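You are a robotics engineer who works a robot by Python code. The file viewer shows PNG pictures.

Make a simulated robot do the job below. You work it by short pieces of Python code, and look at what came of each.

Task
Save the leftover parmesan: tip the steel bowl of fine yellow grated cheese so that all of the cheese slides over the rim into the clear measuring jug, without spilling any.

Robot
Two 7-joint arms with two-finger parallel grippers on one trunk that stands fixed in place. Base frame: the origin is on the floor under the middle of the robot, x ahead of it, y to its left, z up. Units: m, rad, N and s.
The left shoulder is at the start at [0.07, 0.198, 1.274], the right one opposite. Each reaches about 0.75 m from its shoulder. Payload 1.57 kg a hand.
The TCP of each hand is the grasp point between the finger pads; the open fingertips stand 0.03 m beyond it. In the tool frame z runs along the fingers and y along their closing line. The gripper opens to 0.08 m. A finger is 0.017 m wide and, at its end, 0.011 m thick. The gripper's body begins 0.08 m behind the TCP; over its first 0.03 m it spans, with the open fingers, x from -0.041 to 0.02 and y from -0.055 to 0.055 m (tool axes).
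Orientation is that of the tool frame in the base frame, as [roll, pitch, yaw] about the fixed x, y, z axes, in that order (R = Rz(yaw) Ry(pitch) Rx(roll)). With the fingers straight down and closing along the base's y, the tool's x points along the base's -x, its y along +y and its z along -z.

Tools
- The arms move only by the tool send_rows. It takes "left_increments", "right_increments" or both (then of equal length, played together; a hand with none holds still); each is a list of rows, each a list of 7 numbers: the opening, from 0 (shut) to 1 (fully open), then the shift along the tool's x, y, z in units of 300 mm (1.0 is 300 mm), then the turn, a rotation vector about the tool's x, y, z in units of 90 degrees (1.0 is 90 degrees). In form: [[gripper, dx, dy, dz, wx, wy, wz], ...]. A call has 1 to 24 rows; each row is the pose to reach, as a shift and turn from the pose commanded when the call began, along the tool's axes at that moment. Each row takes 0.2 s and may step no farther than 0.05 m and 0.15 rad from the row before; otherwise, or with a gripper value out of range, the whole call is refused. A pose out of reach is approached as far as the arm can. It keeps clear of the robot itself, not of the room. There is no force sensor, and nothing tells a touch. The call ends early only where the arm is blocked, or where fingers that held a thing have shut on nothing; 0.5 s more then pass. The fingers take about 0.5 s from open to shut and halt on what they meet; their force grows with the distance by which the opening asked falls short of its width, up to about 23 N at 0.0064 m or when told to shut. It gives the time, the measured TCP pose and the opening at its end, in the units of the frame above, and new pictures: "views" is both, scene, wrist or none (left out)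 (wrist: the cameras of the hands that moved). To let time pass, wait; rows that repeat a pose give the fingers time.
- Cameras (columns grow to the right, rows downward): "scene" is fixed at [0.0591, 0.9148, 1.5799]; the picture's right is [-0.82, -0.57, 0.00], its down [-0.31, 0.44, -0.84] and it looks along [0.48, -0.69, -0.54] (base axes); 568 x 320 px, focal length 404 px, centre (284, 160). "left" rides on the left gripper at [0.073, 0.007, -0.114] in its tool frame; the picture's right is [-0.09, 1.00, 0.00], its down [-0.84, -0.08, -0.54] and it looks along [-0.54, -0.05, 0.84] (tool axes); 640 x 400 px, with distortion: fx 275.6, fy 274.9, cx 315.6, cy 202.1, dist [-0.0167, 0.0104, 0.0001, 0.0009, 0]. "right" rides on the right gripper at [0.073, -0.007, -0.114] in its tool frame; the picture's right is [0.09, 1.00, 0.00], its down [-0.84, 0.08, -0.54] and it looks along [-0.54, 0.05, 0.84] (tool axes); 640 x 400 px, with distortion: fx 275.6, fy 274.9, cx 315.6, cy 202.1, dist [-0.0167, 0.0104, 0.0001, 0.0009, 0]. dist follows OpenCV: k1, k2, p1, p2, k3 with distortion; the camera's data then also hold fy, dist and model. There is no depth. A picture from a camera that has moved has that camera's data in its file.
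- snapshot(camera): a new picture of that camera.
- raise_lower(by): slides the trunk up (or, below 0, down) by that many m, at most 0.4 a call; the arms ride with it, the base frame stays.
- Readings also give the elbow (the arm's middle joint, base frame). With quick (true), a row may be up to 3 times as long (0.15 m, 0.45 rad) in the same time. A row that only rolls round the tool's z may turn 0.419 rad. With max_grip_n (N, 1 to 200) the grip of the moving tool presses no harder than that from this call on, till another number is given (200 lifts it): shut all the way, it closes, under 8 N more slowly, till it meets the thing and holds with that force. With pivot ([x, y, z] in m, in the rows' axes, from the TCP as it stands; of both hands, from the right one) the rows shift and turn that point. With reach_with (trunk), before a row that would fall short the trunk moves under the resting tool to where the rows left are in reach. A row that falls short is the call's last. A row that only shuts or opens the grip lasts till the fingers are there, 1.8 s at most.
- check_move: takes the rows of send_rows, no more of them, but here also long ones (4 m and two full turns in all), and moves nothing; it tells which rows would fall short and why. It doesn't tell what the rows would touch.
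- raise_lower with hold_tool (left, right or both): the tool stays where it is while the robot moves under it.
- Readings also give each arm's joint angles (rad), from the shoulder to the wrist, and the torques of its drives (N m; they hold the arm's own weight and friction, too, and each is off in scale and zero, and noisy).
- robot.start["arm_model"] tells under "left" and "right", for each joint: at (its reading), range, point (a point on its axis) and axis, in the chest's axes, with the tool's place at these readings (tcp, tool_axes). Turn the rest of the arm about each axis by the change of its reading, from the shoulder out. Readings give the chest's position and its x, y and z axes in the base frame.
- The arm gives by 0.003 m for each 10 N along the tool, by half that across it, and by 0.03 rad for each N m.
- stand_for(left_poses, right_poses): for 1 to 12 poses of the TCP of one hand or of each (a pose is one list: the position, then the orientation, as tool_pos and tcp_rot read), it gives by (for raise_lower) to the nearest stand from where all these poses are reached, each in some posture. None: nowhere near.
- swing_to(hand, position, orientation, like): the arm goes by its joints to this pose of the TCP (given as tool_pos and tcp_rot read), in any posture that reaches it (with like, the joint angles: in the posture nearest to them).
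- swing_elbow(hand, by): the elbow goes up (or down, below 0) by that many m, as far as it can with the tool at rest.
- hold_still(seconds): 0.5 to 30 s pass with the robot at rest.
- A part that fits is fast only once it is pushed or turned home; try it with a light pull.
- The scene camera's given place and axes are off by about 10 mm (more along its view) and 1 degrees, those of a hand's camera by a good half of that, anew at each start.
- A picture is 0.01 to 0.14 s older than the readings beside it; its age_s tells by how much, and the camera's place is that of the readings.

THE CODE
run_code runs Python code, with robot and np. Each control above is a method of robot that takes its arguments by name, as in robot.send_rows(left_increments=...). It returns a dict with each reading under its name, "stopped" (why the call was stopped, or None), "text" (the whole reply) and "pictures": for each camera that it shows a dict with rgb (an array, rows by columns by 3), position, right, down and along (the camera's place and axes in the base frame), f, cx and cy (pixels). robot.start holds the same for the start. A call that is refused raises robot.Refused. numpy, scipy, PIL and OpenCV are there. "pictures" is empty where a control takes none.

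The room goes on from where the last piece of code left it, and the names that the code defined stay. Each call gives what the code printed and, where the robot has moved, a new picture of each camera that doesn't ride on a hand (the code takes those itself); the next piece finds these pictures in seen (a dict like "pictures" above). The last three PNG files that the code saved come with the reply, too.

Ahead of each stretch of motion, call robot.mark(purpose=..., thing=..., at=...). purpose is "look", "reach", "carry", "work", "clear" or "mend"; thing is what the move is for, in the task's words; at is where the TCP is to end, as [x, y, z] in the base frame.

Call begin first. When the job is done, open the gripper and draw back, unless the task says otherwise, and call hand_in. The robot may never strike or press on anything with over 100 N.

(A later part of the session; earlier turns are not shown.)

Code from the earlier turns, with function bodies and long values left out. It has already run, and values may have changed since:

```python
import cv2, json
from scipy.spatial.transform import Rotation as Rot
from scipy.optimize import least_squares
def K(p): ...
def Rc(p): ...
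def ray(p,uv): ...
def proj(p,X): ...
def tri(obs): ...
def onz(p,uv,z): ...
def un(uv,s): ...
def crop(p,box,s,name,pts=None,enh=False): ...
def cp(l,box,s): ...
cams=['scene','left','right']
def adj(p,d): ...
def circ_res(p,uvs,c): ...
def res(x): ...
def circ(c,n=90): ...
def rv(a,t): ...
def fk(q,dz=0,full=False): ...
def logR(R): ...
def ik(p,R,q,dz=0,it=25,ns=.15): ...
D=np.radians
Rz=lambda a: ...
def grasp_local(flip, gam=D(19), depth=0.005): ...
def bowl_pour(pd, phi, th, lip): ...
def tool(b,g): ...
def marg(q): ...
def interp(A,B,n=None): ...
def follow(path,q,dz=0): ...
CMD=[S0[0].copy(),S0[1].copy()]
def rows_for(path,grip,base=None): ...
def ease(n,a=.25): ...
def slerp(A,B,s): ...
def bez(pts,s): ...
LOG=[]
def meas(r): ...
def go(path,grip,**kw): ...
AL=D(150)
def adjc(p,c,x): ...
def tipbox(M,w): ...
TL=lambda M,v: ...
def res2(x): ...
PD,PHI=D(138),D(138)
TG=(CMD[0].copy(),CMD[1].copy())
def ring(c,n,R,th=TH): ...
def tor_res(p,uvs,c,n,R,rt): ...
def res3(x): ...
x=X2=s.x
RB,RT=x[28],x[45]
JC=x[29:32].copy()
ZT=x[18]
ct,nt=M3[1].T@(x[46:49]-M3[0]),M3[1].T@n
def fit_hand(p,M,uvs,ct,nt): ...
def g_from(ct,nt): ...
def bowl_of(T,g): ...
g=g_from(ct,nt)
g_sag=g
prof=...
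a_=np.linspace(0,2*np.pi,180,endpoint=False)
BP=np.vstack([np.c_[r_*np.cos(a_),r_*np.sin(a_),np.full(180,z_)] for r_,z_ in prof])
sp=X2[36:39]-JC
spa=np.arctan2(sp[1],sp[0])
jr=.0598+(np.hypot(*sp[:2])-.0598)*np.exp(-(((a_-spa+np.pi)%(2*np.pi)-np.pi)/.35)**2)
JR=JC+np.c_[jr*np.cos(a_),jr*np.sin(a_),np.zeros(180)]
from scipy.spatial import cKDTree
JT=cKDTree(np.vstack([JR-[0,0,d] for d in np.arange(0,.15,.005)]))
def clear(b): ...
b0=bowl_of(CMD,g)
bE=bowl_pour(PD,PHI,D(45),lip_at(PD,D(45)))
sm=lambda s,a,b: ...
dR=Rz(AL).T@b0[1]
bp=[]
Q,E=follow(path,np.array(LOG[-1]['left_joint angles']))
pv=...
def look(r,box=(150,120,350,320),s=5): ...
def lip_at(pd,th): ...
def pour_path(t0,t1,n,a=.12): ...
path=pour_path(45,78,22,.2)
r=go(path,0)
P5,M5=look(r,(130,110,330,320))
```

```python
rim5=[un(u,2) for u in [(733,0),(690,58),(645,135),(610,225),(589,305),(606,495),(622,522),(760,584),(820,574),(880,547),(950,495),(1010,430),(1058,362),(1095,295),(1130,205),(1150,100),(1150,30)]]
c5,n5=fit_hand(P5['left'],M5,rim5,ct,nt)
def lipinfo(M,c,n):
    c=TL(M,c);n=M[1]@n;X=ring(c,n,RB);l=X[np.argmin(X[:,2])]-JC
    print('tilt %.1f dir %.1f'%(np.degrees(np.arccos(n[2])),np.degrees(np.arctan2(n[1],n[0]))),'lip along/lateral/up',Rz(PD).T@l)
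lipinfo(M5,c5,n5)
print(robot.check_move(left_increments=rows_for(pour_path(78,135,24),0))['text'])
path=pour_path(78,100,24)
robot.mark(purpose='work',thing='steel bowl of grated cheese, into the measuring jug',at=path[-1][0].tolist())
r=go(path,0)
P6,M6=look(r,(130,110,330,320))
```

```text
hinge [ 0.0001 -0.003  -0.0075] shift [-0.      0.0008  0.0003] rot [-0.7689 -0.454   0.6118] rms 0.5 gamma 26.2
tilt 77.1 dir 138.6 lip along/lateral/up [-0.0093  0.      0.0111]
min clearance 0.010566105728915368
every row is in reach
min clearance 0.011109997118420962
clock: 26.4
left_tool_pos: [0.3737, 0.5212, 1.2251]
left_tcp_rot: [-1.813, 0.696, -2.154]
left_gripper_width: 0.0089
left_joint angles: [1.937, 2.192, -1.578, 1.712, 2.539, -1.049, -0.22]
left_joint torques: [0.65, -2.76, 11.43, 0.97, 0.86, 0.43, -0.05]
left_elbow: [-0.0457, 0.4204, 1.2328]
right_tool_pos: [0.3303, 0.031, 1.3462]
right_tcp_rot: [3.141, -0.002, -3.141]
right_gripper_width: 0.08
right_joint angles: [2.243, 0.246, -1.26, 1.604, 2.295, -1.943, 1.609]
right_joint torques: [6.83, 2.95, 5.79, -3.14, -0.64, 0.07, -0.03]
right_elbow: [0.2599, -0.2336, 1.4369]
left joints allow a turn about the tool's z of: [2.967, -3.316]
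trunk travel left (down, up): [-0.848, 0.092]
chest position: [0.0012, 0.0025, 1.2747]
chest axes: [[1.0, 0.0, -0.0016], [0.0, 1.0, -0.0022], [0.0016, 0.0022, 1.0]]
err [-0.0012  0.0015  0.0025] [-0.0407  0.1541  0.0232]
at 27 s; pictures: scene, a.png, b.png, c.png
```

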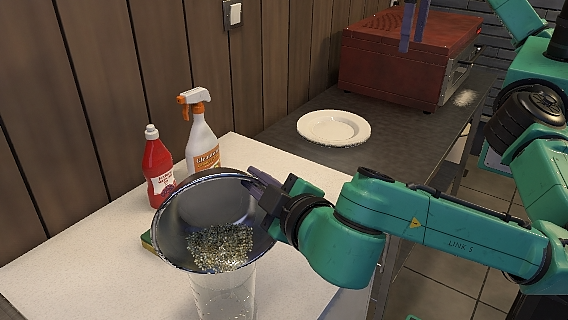

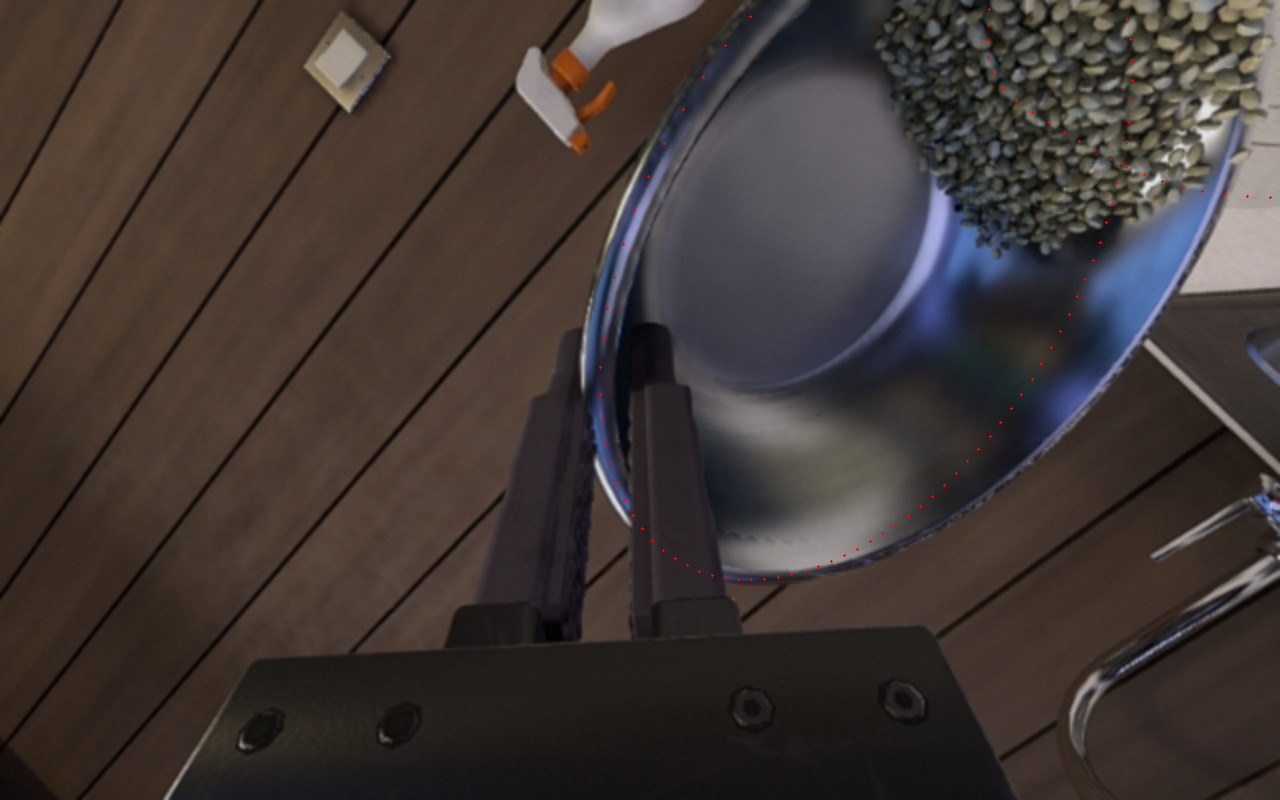

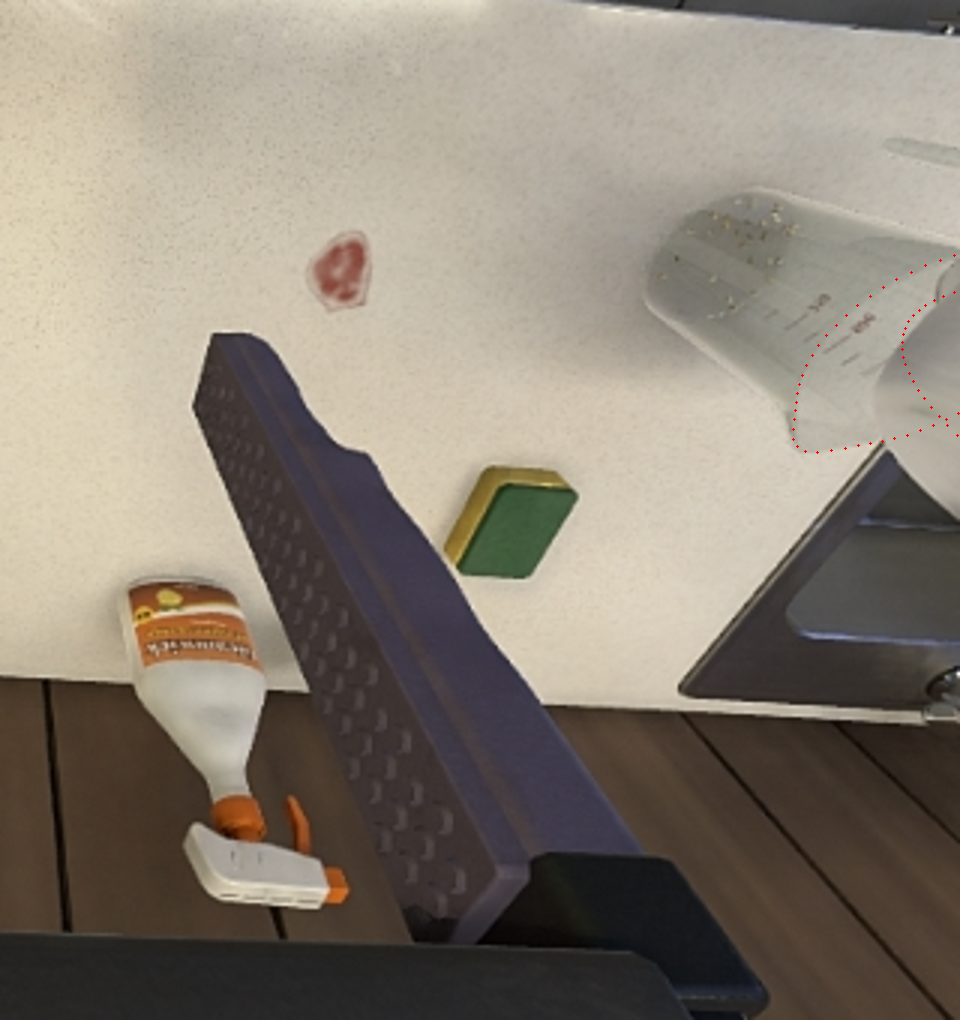

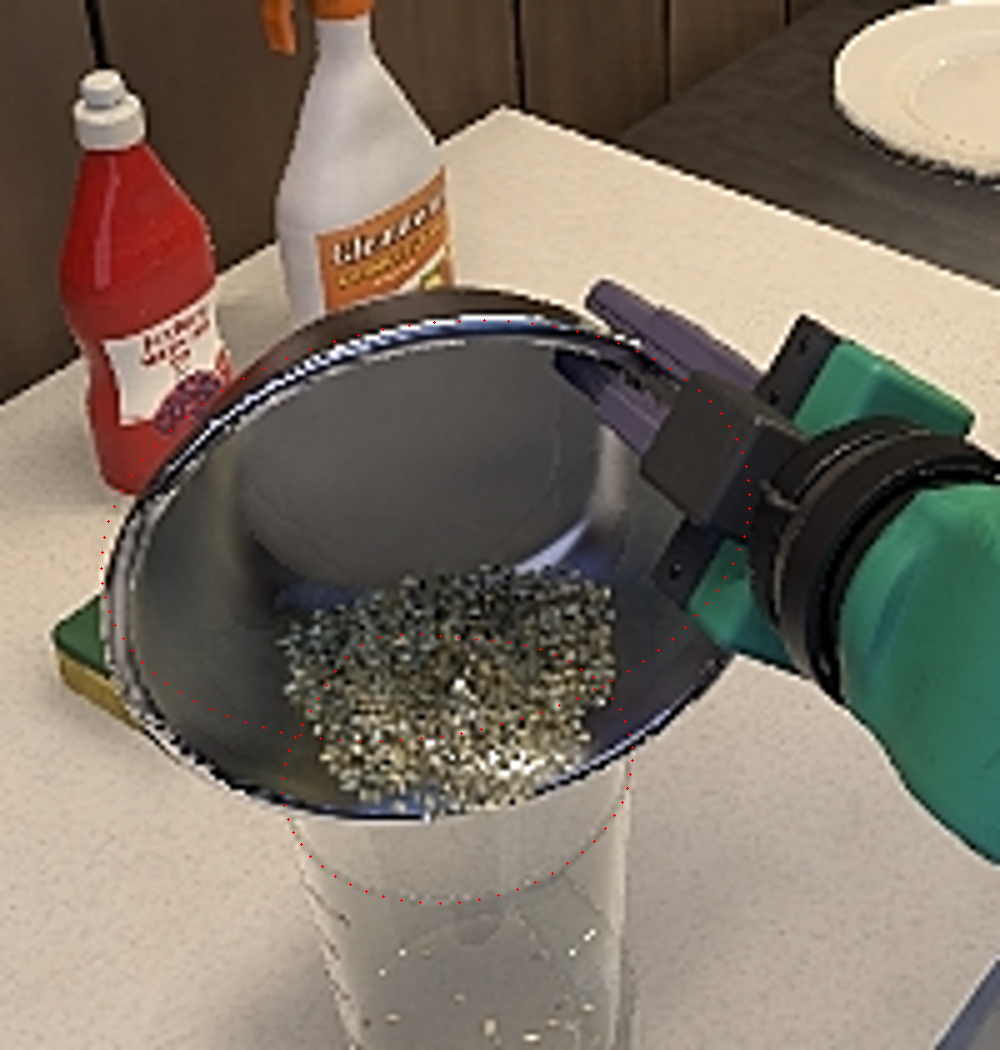

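```python
def fit_multi(Pn,M,obs,ct,nt):
    hp=ring(ct,nt,RB);hp=hp[np.argmin(np.linalg.norm(hp,axis=1))]
    def pose(y):
        R=cv2.Rodrigues(y[3:])[0];return hp+y[:3]+R@(ct-hp),R@nt
    def f(y):
        c,n=pose(y);return np.r_[np.concatenate([tor_res(adjc(Pn[k],k,X2),u,TL(M,c),M[1]@n,RB,RT) for k,u in obs.items()]),y[:3]/.002,y[3:]/.3]
    s=least_squares(f,np.zeros(6),x_scale=.01);c,n=pose(s.x)
    print('shift',s.x[:3],'rot',np.degrees(s.x[3:]),'rms',np.std(s.fun[:-6]).round(2),'gamma',np.degrees(np.arctan2(n[1],-n[2])).round(1),c,n);lipinfo(M,c,n);return c,n
rim6=[un(u,2) for u in [(745,0),(695,68),(645,148),(608,230),(585,310),(602,490),(620,518),(760,583),(820,576),(890,553),(960,517),(1030,466),(1090,408),(1145,342),(1195,265),(1228,195)]]
rim6s=cp([(104,610),(120,540),(175,450),(250,385),(112,670),(150,735),(220,785),(300,812),(380,821),(560,789),(630,752),(690,705),(725,665),(460,314)],(130,110),5)
fit_multi(P6,M6,{'left':rim6},ct,nt)
c6,n6=fit_multi(P6,M6,{'left':rim6,'scene':rim6s},ct,nt)
Pn={c:robot.snapshot(camera=c)['pictures'][c] for c in cams}
Xr=ring(TL(M6,c6),M6[1]@n6,RB-.003);loc=(Xr-JC)@Rz(PD);k=loc[:,2]<.06
marks=[np.argmin(np.abs(loc[:,1]-y)+~k) for y in np.arange(-.06,.061,.01)]
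print(loc[marks])
crop(Pn['scene'],(160,210,290,320),9,'c.png',proj(adjc(Pn['scene'],'scene',X2),np.r_[Xr[marks],JR[::3]]))
crop(Pn['left'],(420,0,640,160),5,'a.png',proj(adjc(Pn['left'],'left',X2),np.r_[Xr[marks]]))
```

```text
shift [ 0.0001 -0.0018  0.0007] rot [-7.8939  4.1883  0.6376] rms 0.43 gamma 19.1 [-0.0001  0.0905  0.0262] [-0.0734  0.3259 -0.9426]
tilt 91.3 dir 140.0 lip along/lateral/up [0.0171 0.0028 0.0001]
shift [-0.0001 -0.0011 -0.0013] rot [-7.4617  4.6816 -0.1376] rms 0.75 gamma 19.5 [0.0014 0.091  0.0248] [-0.0759  0.3335 -0.9397]
tilt 91.5 dir 139.6 lip along/lateral/up [ 0.0179  0.0038 -0.0009]
[[ 0.0204 -0.06    0.0259]
 [ 0.0199 -0.0501  0.0184]
 [ 0.0195 -0.0398  0.0124]
 [ 0.0191 -0.03    0.0082]
 [ 0.0187 -0.0199  0.005 ]
 [ 0.0184 -0.0098  0.0031]
 [ 0.0181 -0.0001  0.0022]
 [ 0.0178  0.0102  0.0023]
 [ 0.0176  0.0199  0.0034]
 [ 0.0173  0.0299  0.0056]
 [ 0.0172  0.04    0.009 ]
 [ 0.017   0.0501  0.0136]
 [ 0.0169  0.0599  0.0197]]
at 27 s; pictures: c.png, a.png
```

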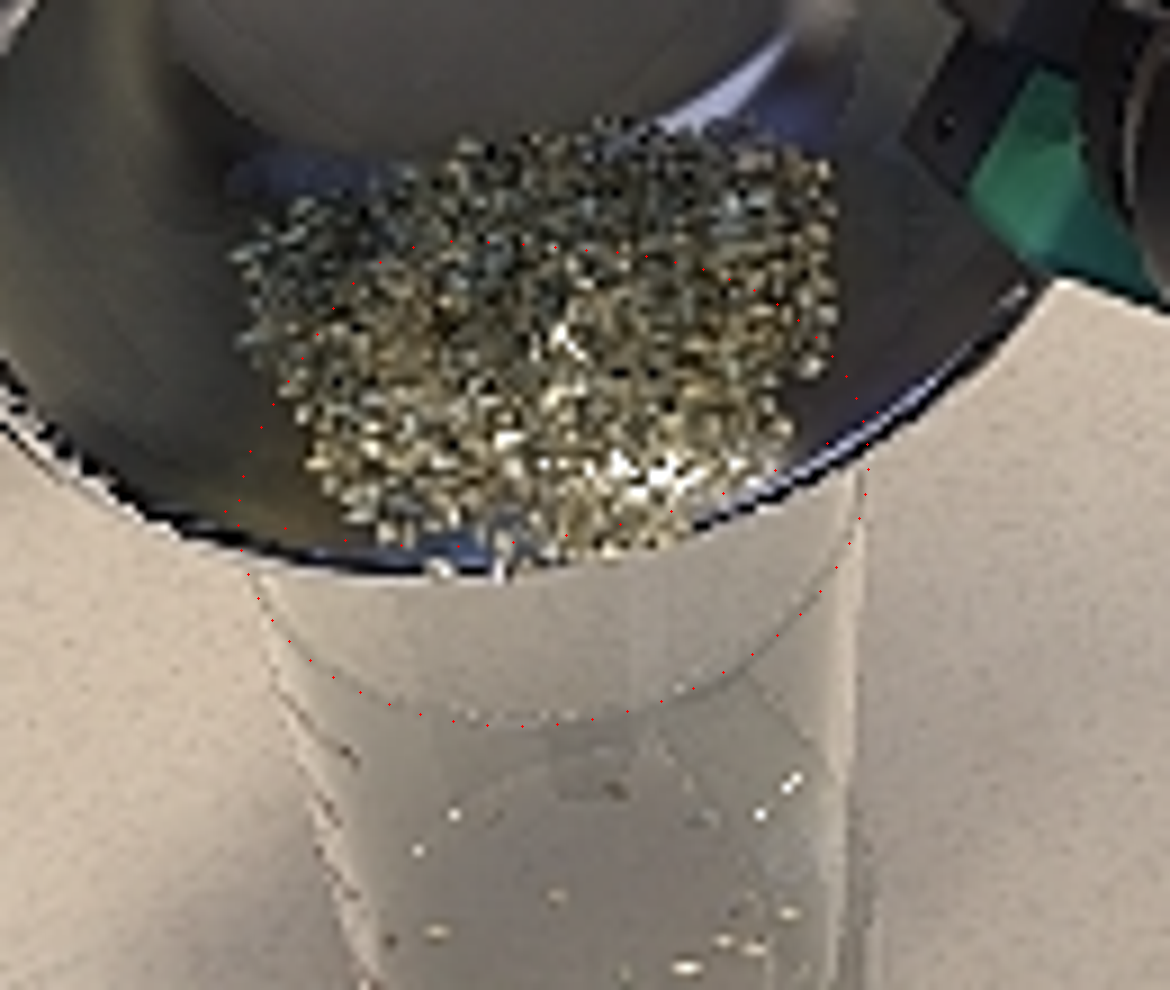

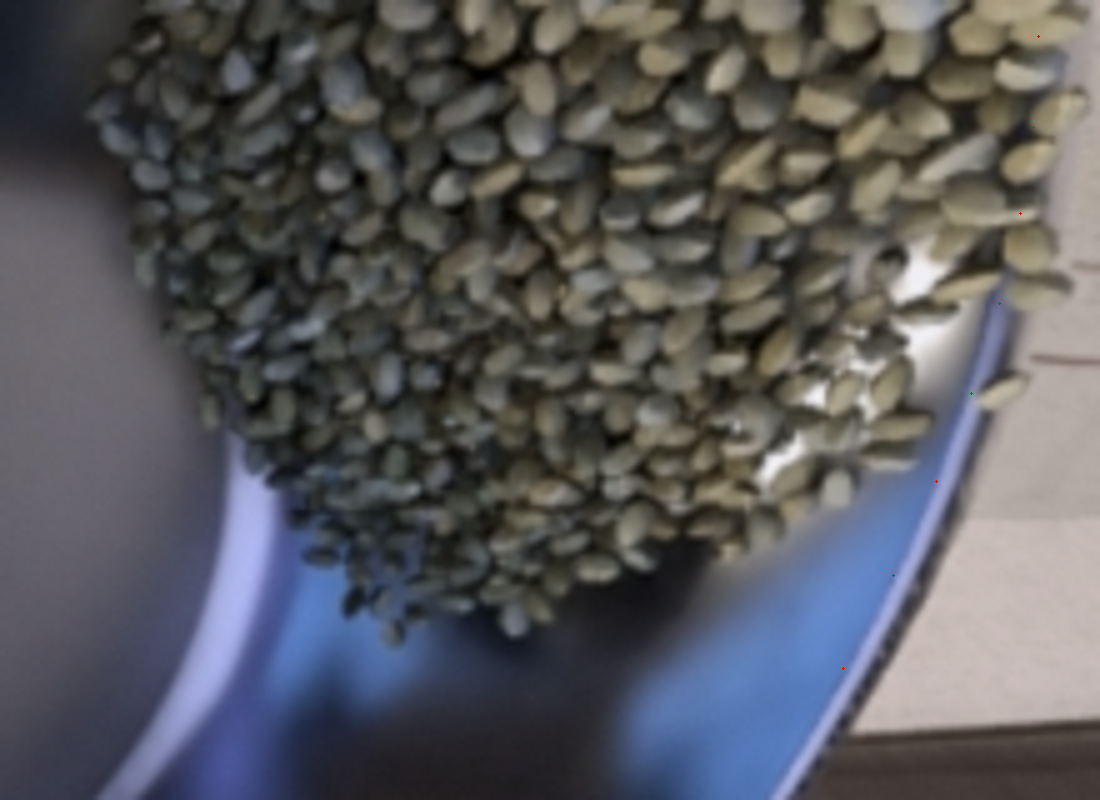

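```python
PD0=D(138)
def plan_pour(c,n,M,t1,lip1,nrows=24,shift_by=.4,delay=0.,a=.12,pd1=None):
    global g
    g=g_from(c,n);b=bowl_of(CMD,g);pd,th,ph=Rot.from_matrix(b[1]).as_euler('ZYZ')
    low=Rz(-ph)@np.array([RB,0,0]);l0=b[0]+b[1]@low;bm=bowl_of(M,g);off=bm[0]+bm[1]@low-l0
    l1=JC+Rz(PD0)@np.array(lip1)-off;print('now',np.degrees([pd,th,ph]),'off',off)
    bs=[];pd1=pd if pd1 is None else D(pd1)
    for k,s_ in enumerate(ease(nrows,a)):
        u=(k+1)/nrows;t=th+(D(t1)-th)*s_**(1+delay)
        bs.append(bowl_pour(pd+(pd1-pd)*s_,ph,t,l0+(l1-l0)*sm(u,0,shift_by)))
    print('min clearance',min(clear((b[0]+off,b[1]))[0] for b in bs));return [tool(b,g) for b in bs]
path=plan_pour(c6,n6,M6,140,[-.012,-.001,.002]);print(robot.check_move(left_increments=rows_for(path,0))['text'])
path=plan_pour(c6,n6,M6,103,[-.016,-.002,.002],shift_by=.42,delay=.5)
robot.mark(purpose='work',thing='steel bowl of grated cheese, into the measuring jug',at=path[-1][0].tolist())
r=go(path,0)
P7,M7=look(r,(130,140,310,320),6)
```

```text
now [139.5859  91.6319 140.8265] off [-0.0017  0.0014  0.0024]
min clearance 0.008975601035241209
every row is in reach
now [139.5859  91.6319 140.8265] off [-0.0017  0.0014  0.0024]
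min clearance 0.008981658588120332
clock: 32.3
left_tool_pos: [0.3751, 0.5256, 1.2232]
left_tcp_rot: [-1.567, 0.66, -1.999]
left_gripper_width: 0.009
left_joint angles: [2.26, 2.244, -1.778, 1.649, 2.539, -1.093, -0.25]
left_joint torques: [1.32, -5.13, 10.24, 1.67, 1.29, 0.38, -0.12]
left_elbow: [-0.0276, 0.414, 1.1863]
right_tool_pos: [0.3302, 0.0308, 1.3462]
right_tcp_rot: [3.141, -0.002, -3.141]
right_gripper_width: 0.08
right_joint angles: [2.243, 0.246, -1.26, 1.606, 2.295, -1.941, 1.609]
right_joint torques: [6.88, 2.56, 6.04, -3.23, -0.57, 0.04, 0.02]
right_elbow: [0.2562, -0.2353, 1.4389]
left joints allow a turn about the tool's z of: [2.967, -3.316]
trunk travel left (down, up): [-0.848, 0.092]
chest position: [0.0011, 0.0024, 1.2749]
chest axes: [[1.0, 0.0, -0.0016], [0.0, 1.0, -0.0021], [0.0016, 0.0021, 1.0]]
err [-0.003   0.0018  0.0007] [0.2199 0.2111 0.0252]
at 33 s; pictures: scene, a.png, b.png, c.png
```

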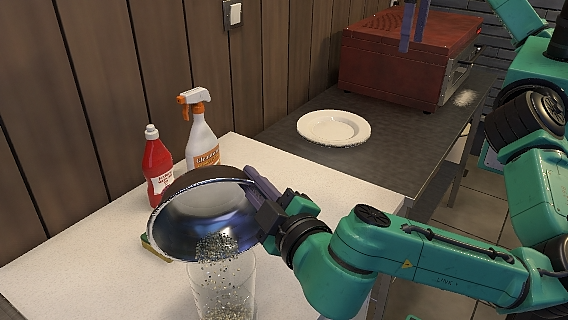

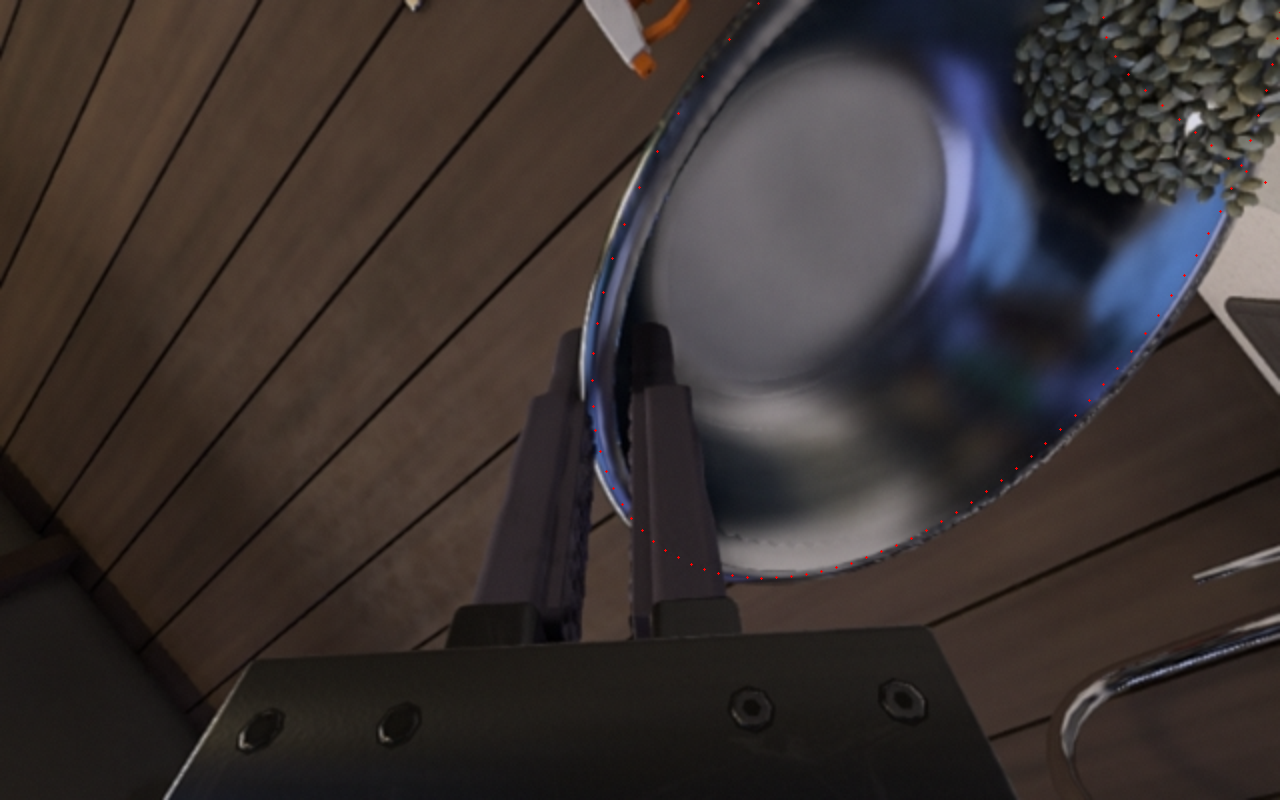

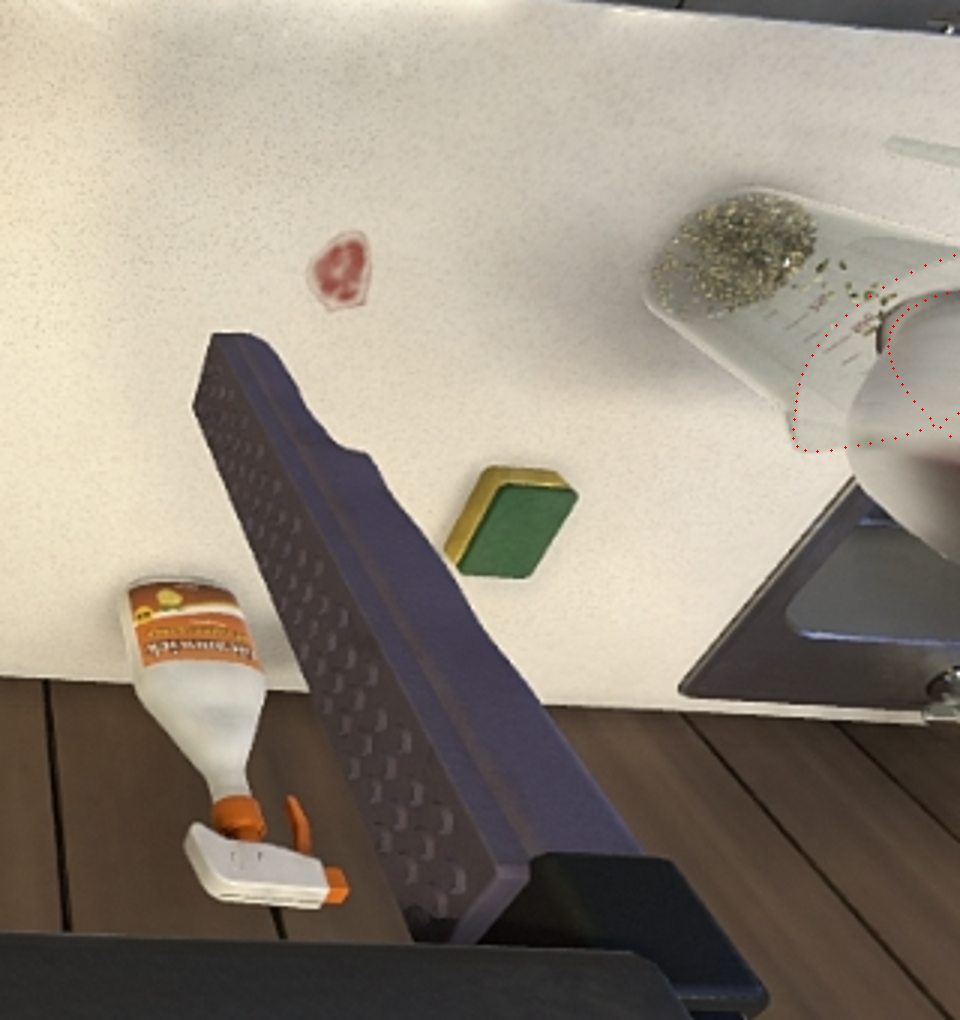

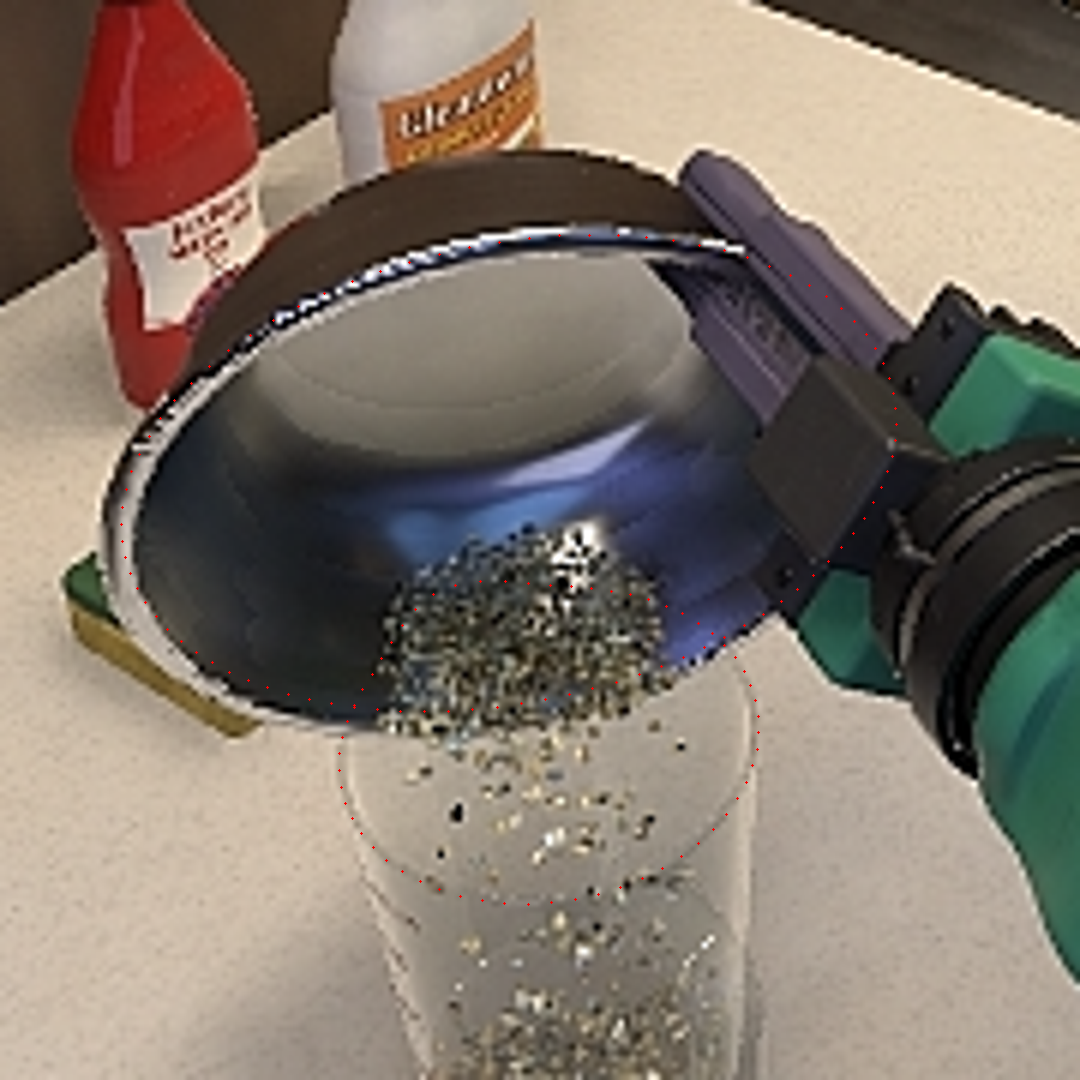

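```python
lipinfo(M7,c6,n6)
path=plan_pour(c6,n6,M7,125,[-.010,.002,.001],shift_by=.25,delay=.3)
robot.mark(purpose='work',thing='steel bowl of grated cheese, into the measuring jug',at=path[-1][0].tolist())
r=go(path,0)
P8,M8=look(r,(130,140,310,320),6)
```

```text
tilt 102.7 dir 139.6 lip along/lateral/up [-0.0138 -0.0015  0.0002]
now [139.5859 103.     140.8265] off [-0.0037  0.0025  0.0006]
min clearance 0.010797092103282098
clock: 37.7
left_tool_pos: [0.3255, 0.5639, 1.2007]
left_tcp_rot: [-1.144, 0.511, -1.761]
left_gripper_width: 0.009
left_joint angles: [2.599, 2.395, -1.887, 1.351, 2.67, -1.36, -0.367]
left_joint torques: [0.19, -7.17, 8.17, 3.21, 1.98, 0.22, 0.0]
left_elbow: [-0.0065, 0.3883, 1.1273]
right_tool_pos: [0.3301, 0.0307, 1.3462]
right_tcp_rot: [3.141, -0.002, -3.141]
right_gripper_width: 0.08
right_joint angles: [2.244, 0.244, -1.258, 1.6, 2.295, -1.944, 1.607]
right_joint torques: [7.11, 1.91, 5.95, -3.7, -0.61, 0.02, -0.02]
right_elbow: [0.2585, -0.2309, 1.4361]
left joints allow a turn about the tool's z of: [2.793, -3.491]
trunk travel left (down, up): [-0.848, 0.092]
chest position: [0.0023, 0.0034, 1.2731]
chest axes: [[1.0, 0.0, -0.0014], [0.0, 1.0, -0.0021], [0.0014, 0.0021, 1.0]]
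err [-0.0005  0.0001  0.002 ] [0.3335 0.3164 0.1064]
at 38 s; pictures: scene, a.png, b.png, c.png
```

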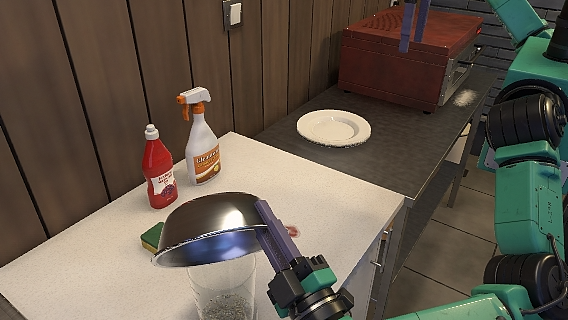

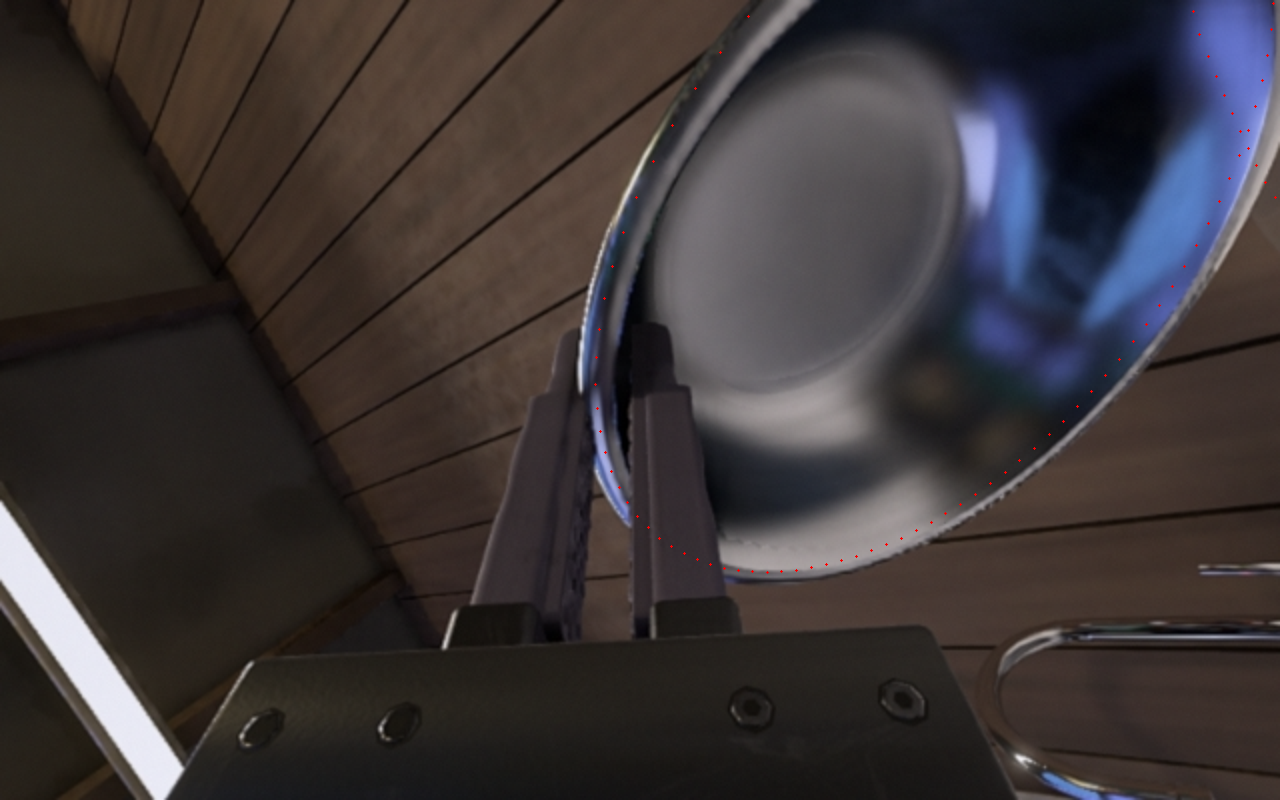

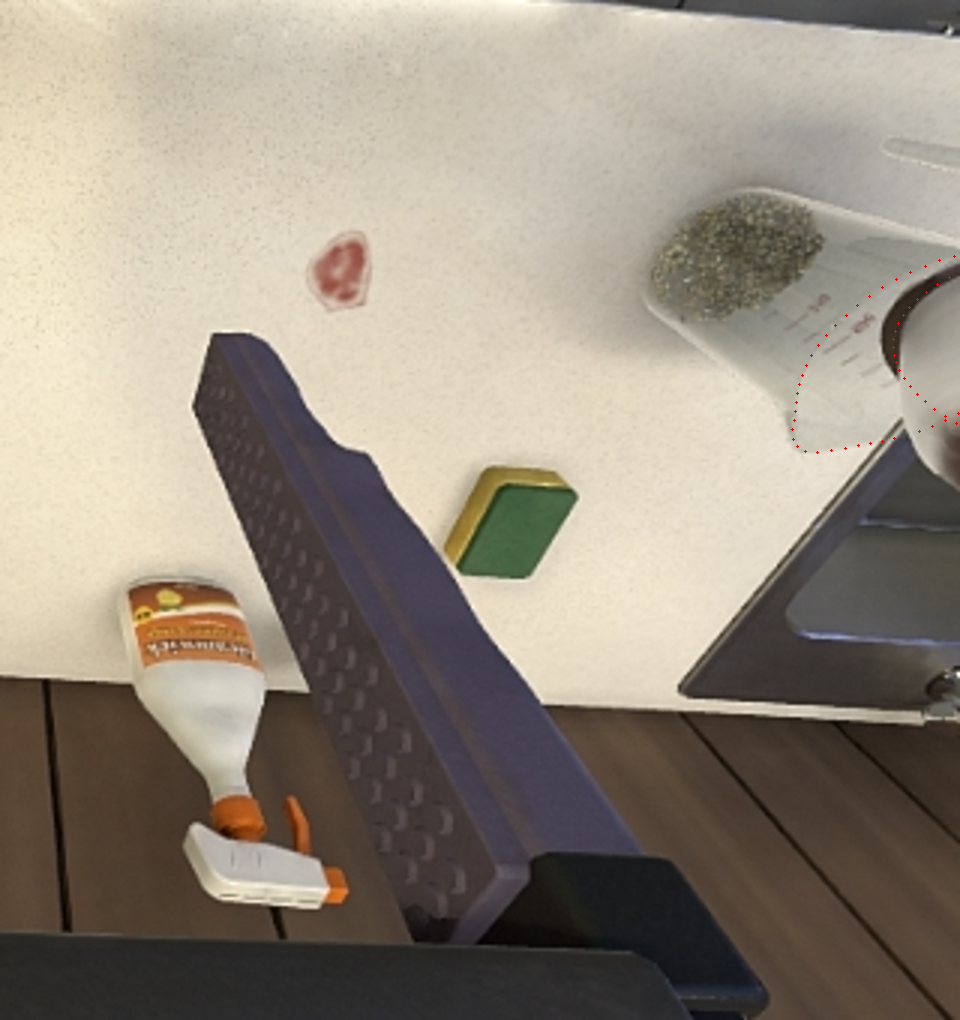

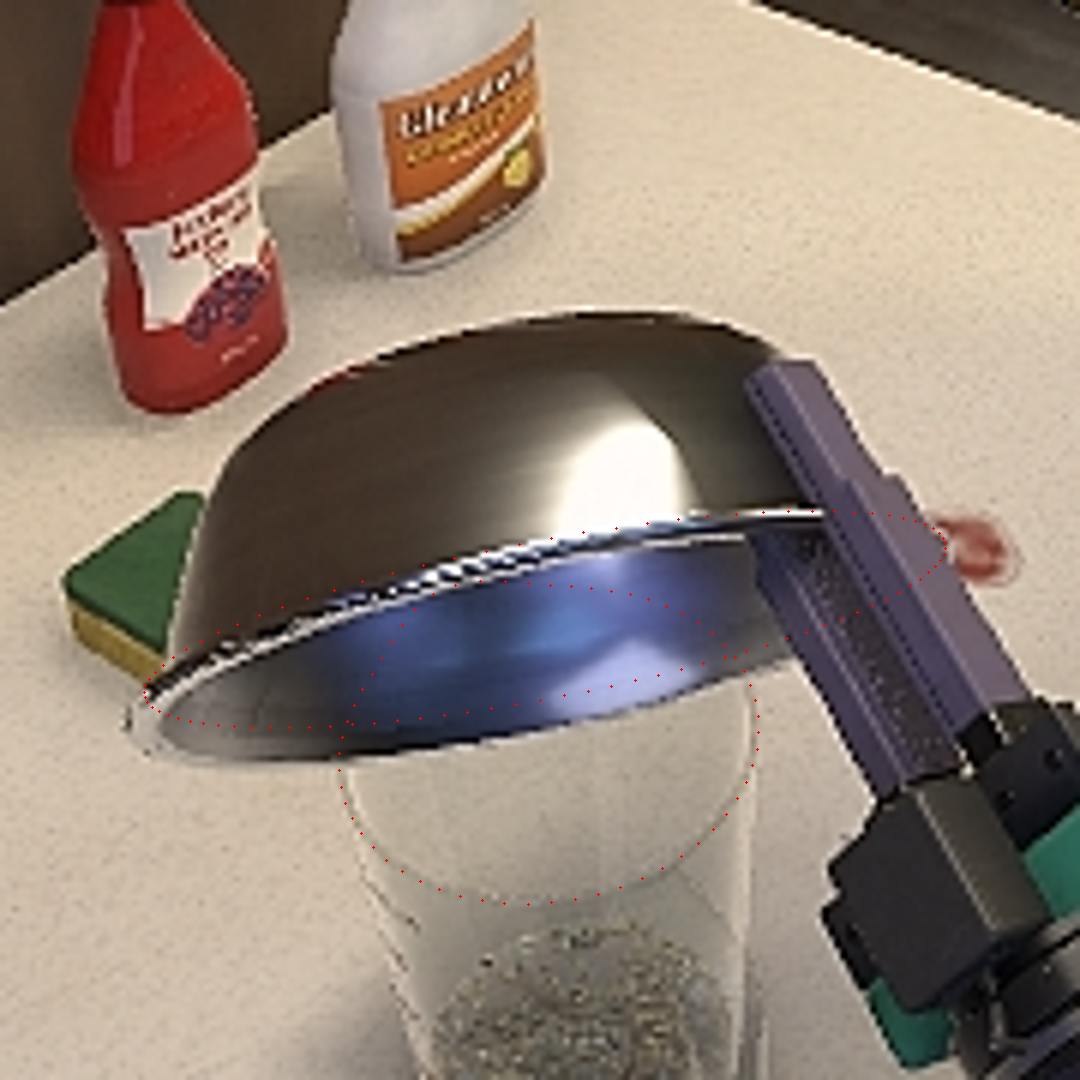

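```python
b=bowl_of(CMD,g);pd,th,ph=Rot.from_matrix(b[1]).as_euler('ZYZ');l0=b[0]+b[1]@Rz(-ph)@np.array([RB,0,0])
l1=JC+Rz(PD0)@np.array([-.04,.01,.075])
bs=[bowl_pour(pd,ph,th+(D(45)-th)*s_,bez([l0,l0+[0,0,.025],l1],s_)) for s_ in ease(15,.25)]
path=[tool(b,g) for b in bs]
print([round(clear(bowl_of(t_,g_sag))[0],3) for t_ in path]);print([round(clear(b)[0],3) for b in bs])
def back_path(Tn,g_,n=24,hz=.035):
    b=bowl_of(Tn,g_);pd,th,ph=Rot.from_matrix(b[1]).as_euler('ZYZ');az0=(pd+ph)%(2*np.pi);e=np.array([X2[25],X2[26],X2[27]+hz]);out=[]
    for s_ in ease(n,.2):
        u=1-s_;az=AL+(az0-AL)*u**1.15;t=th*np.clip((u-.15)/.85,0,1)**1.3
        out.append((bez([e,e+[.01,.14,.08],b[0]+[.05,-.10,0],b[0]],u),Rz(az-ph)@rv(np.array([0,1.,0]),t)@Rz(ph)))
    return out
bk=[tool(b,g_sag) for b in back_path(path[-1],g_sag)]
t_=robot.check_move(left_increments=rows_for(path[::2]+bk[1::2],0))['text'];print(t_)
if 'every row' in t_:
    robot.mark(purpose='carry',thing='empty steel bowl',at=TG[0].tolist())
    r=go(path,0)
    P9,M9=look(r,(130,100,330,320),5)
```

```text
[np.float64(0.024), np.float64(0.025), np.float64(0.025), np.float64(0.026), np.float64(0.027), np.float64(0.028), np.float64(0.03), np.float64(0.032), np.float64(0.035), np.float64(0.039), np.float64(0.043), np.float64(0.047), np.float64(0.05), np.float64(0.051), np.float64(0.052)]
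[np.float64(0.011), np.float64(0.013), np.float64(0.016), np.float64(0.02), np.float64(0.025), np.float64(0.03), np.float64(0.035), np.float64(0.039), np.float64(0.041), np.float64(0.044), np.float64(0.047), np.float64(0.051), np.float64(0.053), np.float64(0.055), np.float64(0.056)]
every row is in reach
clock: 41.1
left_tool_pos: [0.5044, 0.3955, 1.2475]
left_tcp_rot: [-2.804, 0.538, -2.76]
left_gripper_width: 0.0087
left_joint angles: [1.864, 1.489, -1.41, 1.862, 1.62, -1.379, 0.684]
left_joint torques: [6.2, -1.89, 10.33, -0.48, -1.24, 0.59, -0.08]
left_elbow: [0.1146, 0.446, 1.2915]
right_tool_pos: [0.33, 0.0307, 1.3462]
right_tcp_rot: [3.141, -0.002, -3.141]
right_gripper_width: 0.08
right_joint angles: [2.246, 0.243, -1.258, 1.602, 2.297, -1.944, 1.611]
right_joint torques: [6.98, 2.04, 5.97, -3.55, -0.61, 0.0, -0.03]
right_elbow: [0.2585, -0.2309, 1.4361]
left joints allow a turn about the tool's z of: [3.665, -2.269]
trunk travel left (down, up): [-0.848, 0.092]
chest position: [0.0027, 0.0018, 1.2733]
chest axes: [[1.0, 0.0, -0.0023], [0.0, 1.0, -0.0016], [0.0023, 0.0016, 1.0]]
err [-0.0037 -0.001   0.0025] [ 0.0022 -0.1831  0.1389]
at 41 s; pictures: scene, a.png, b.png, c.png
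```

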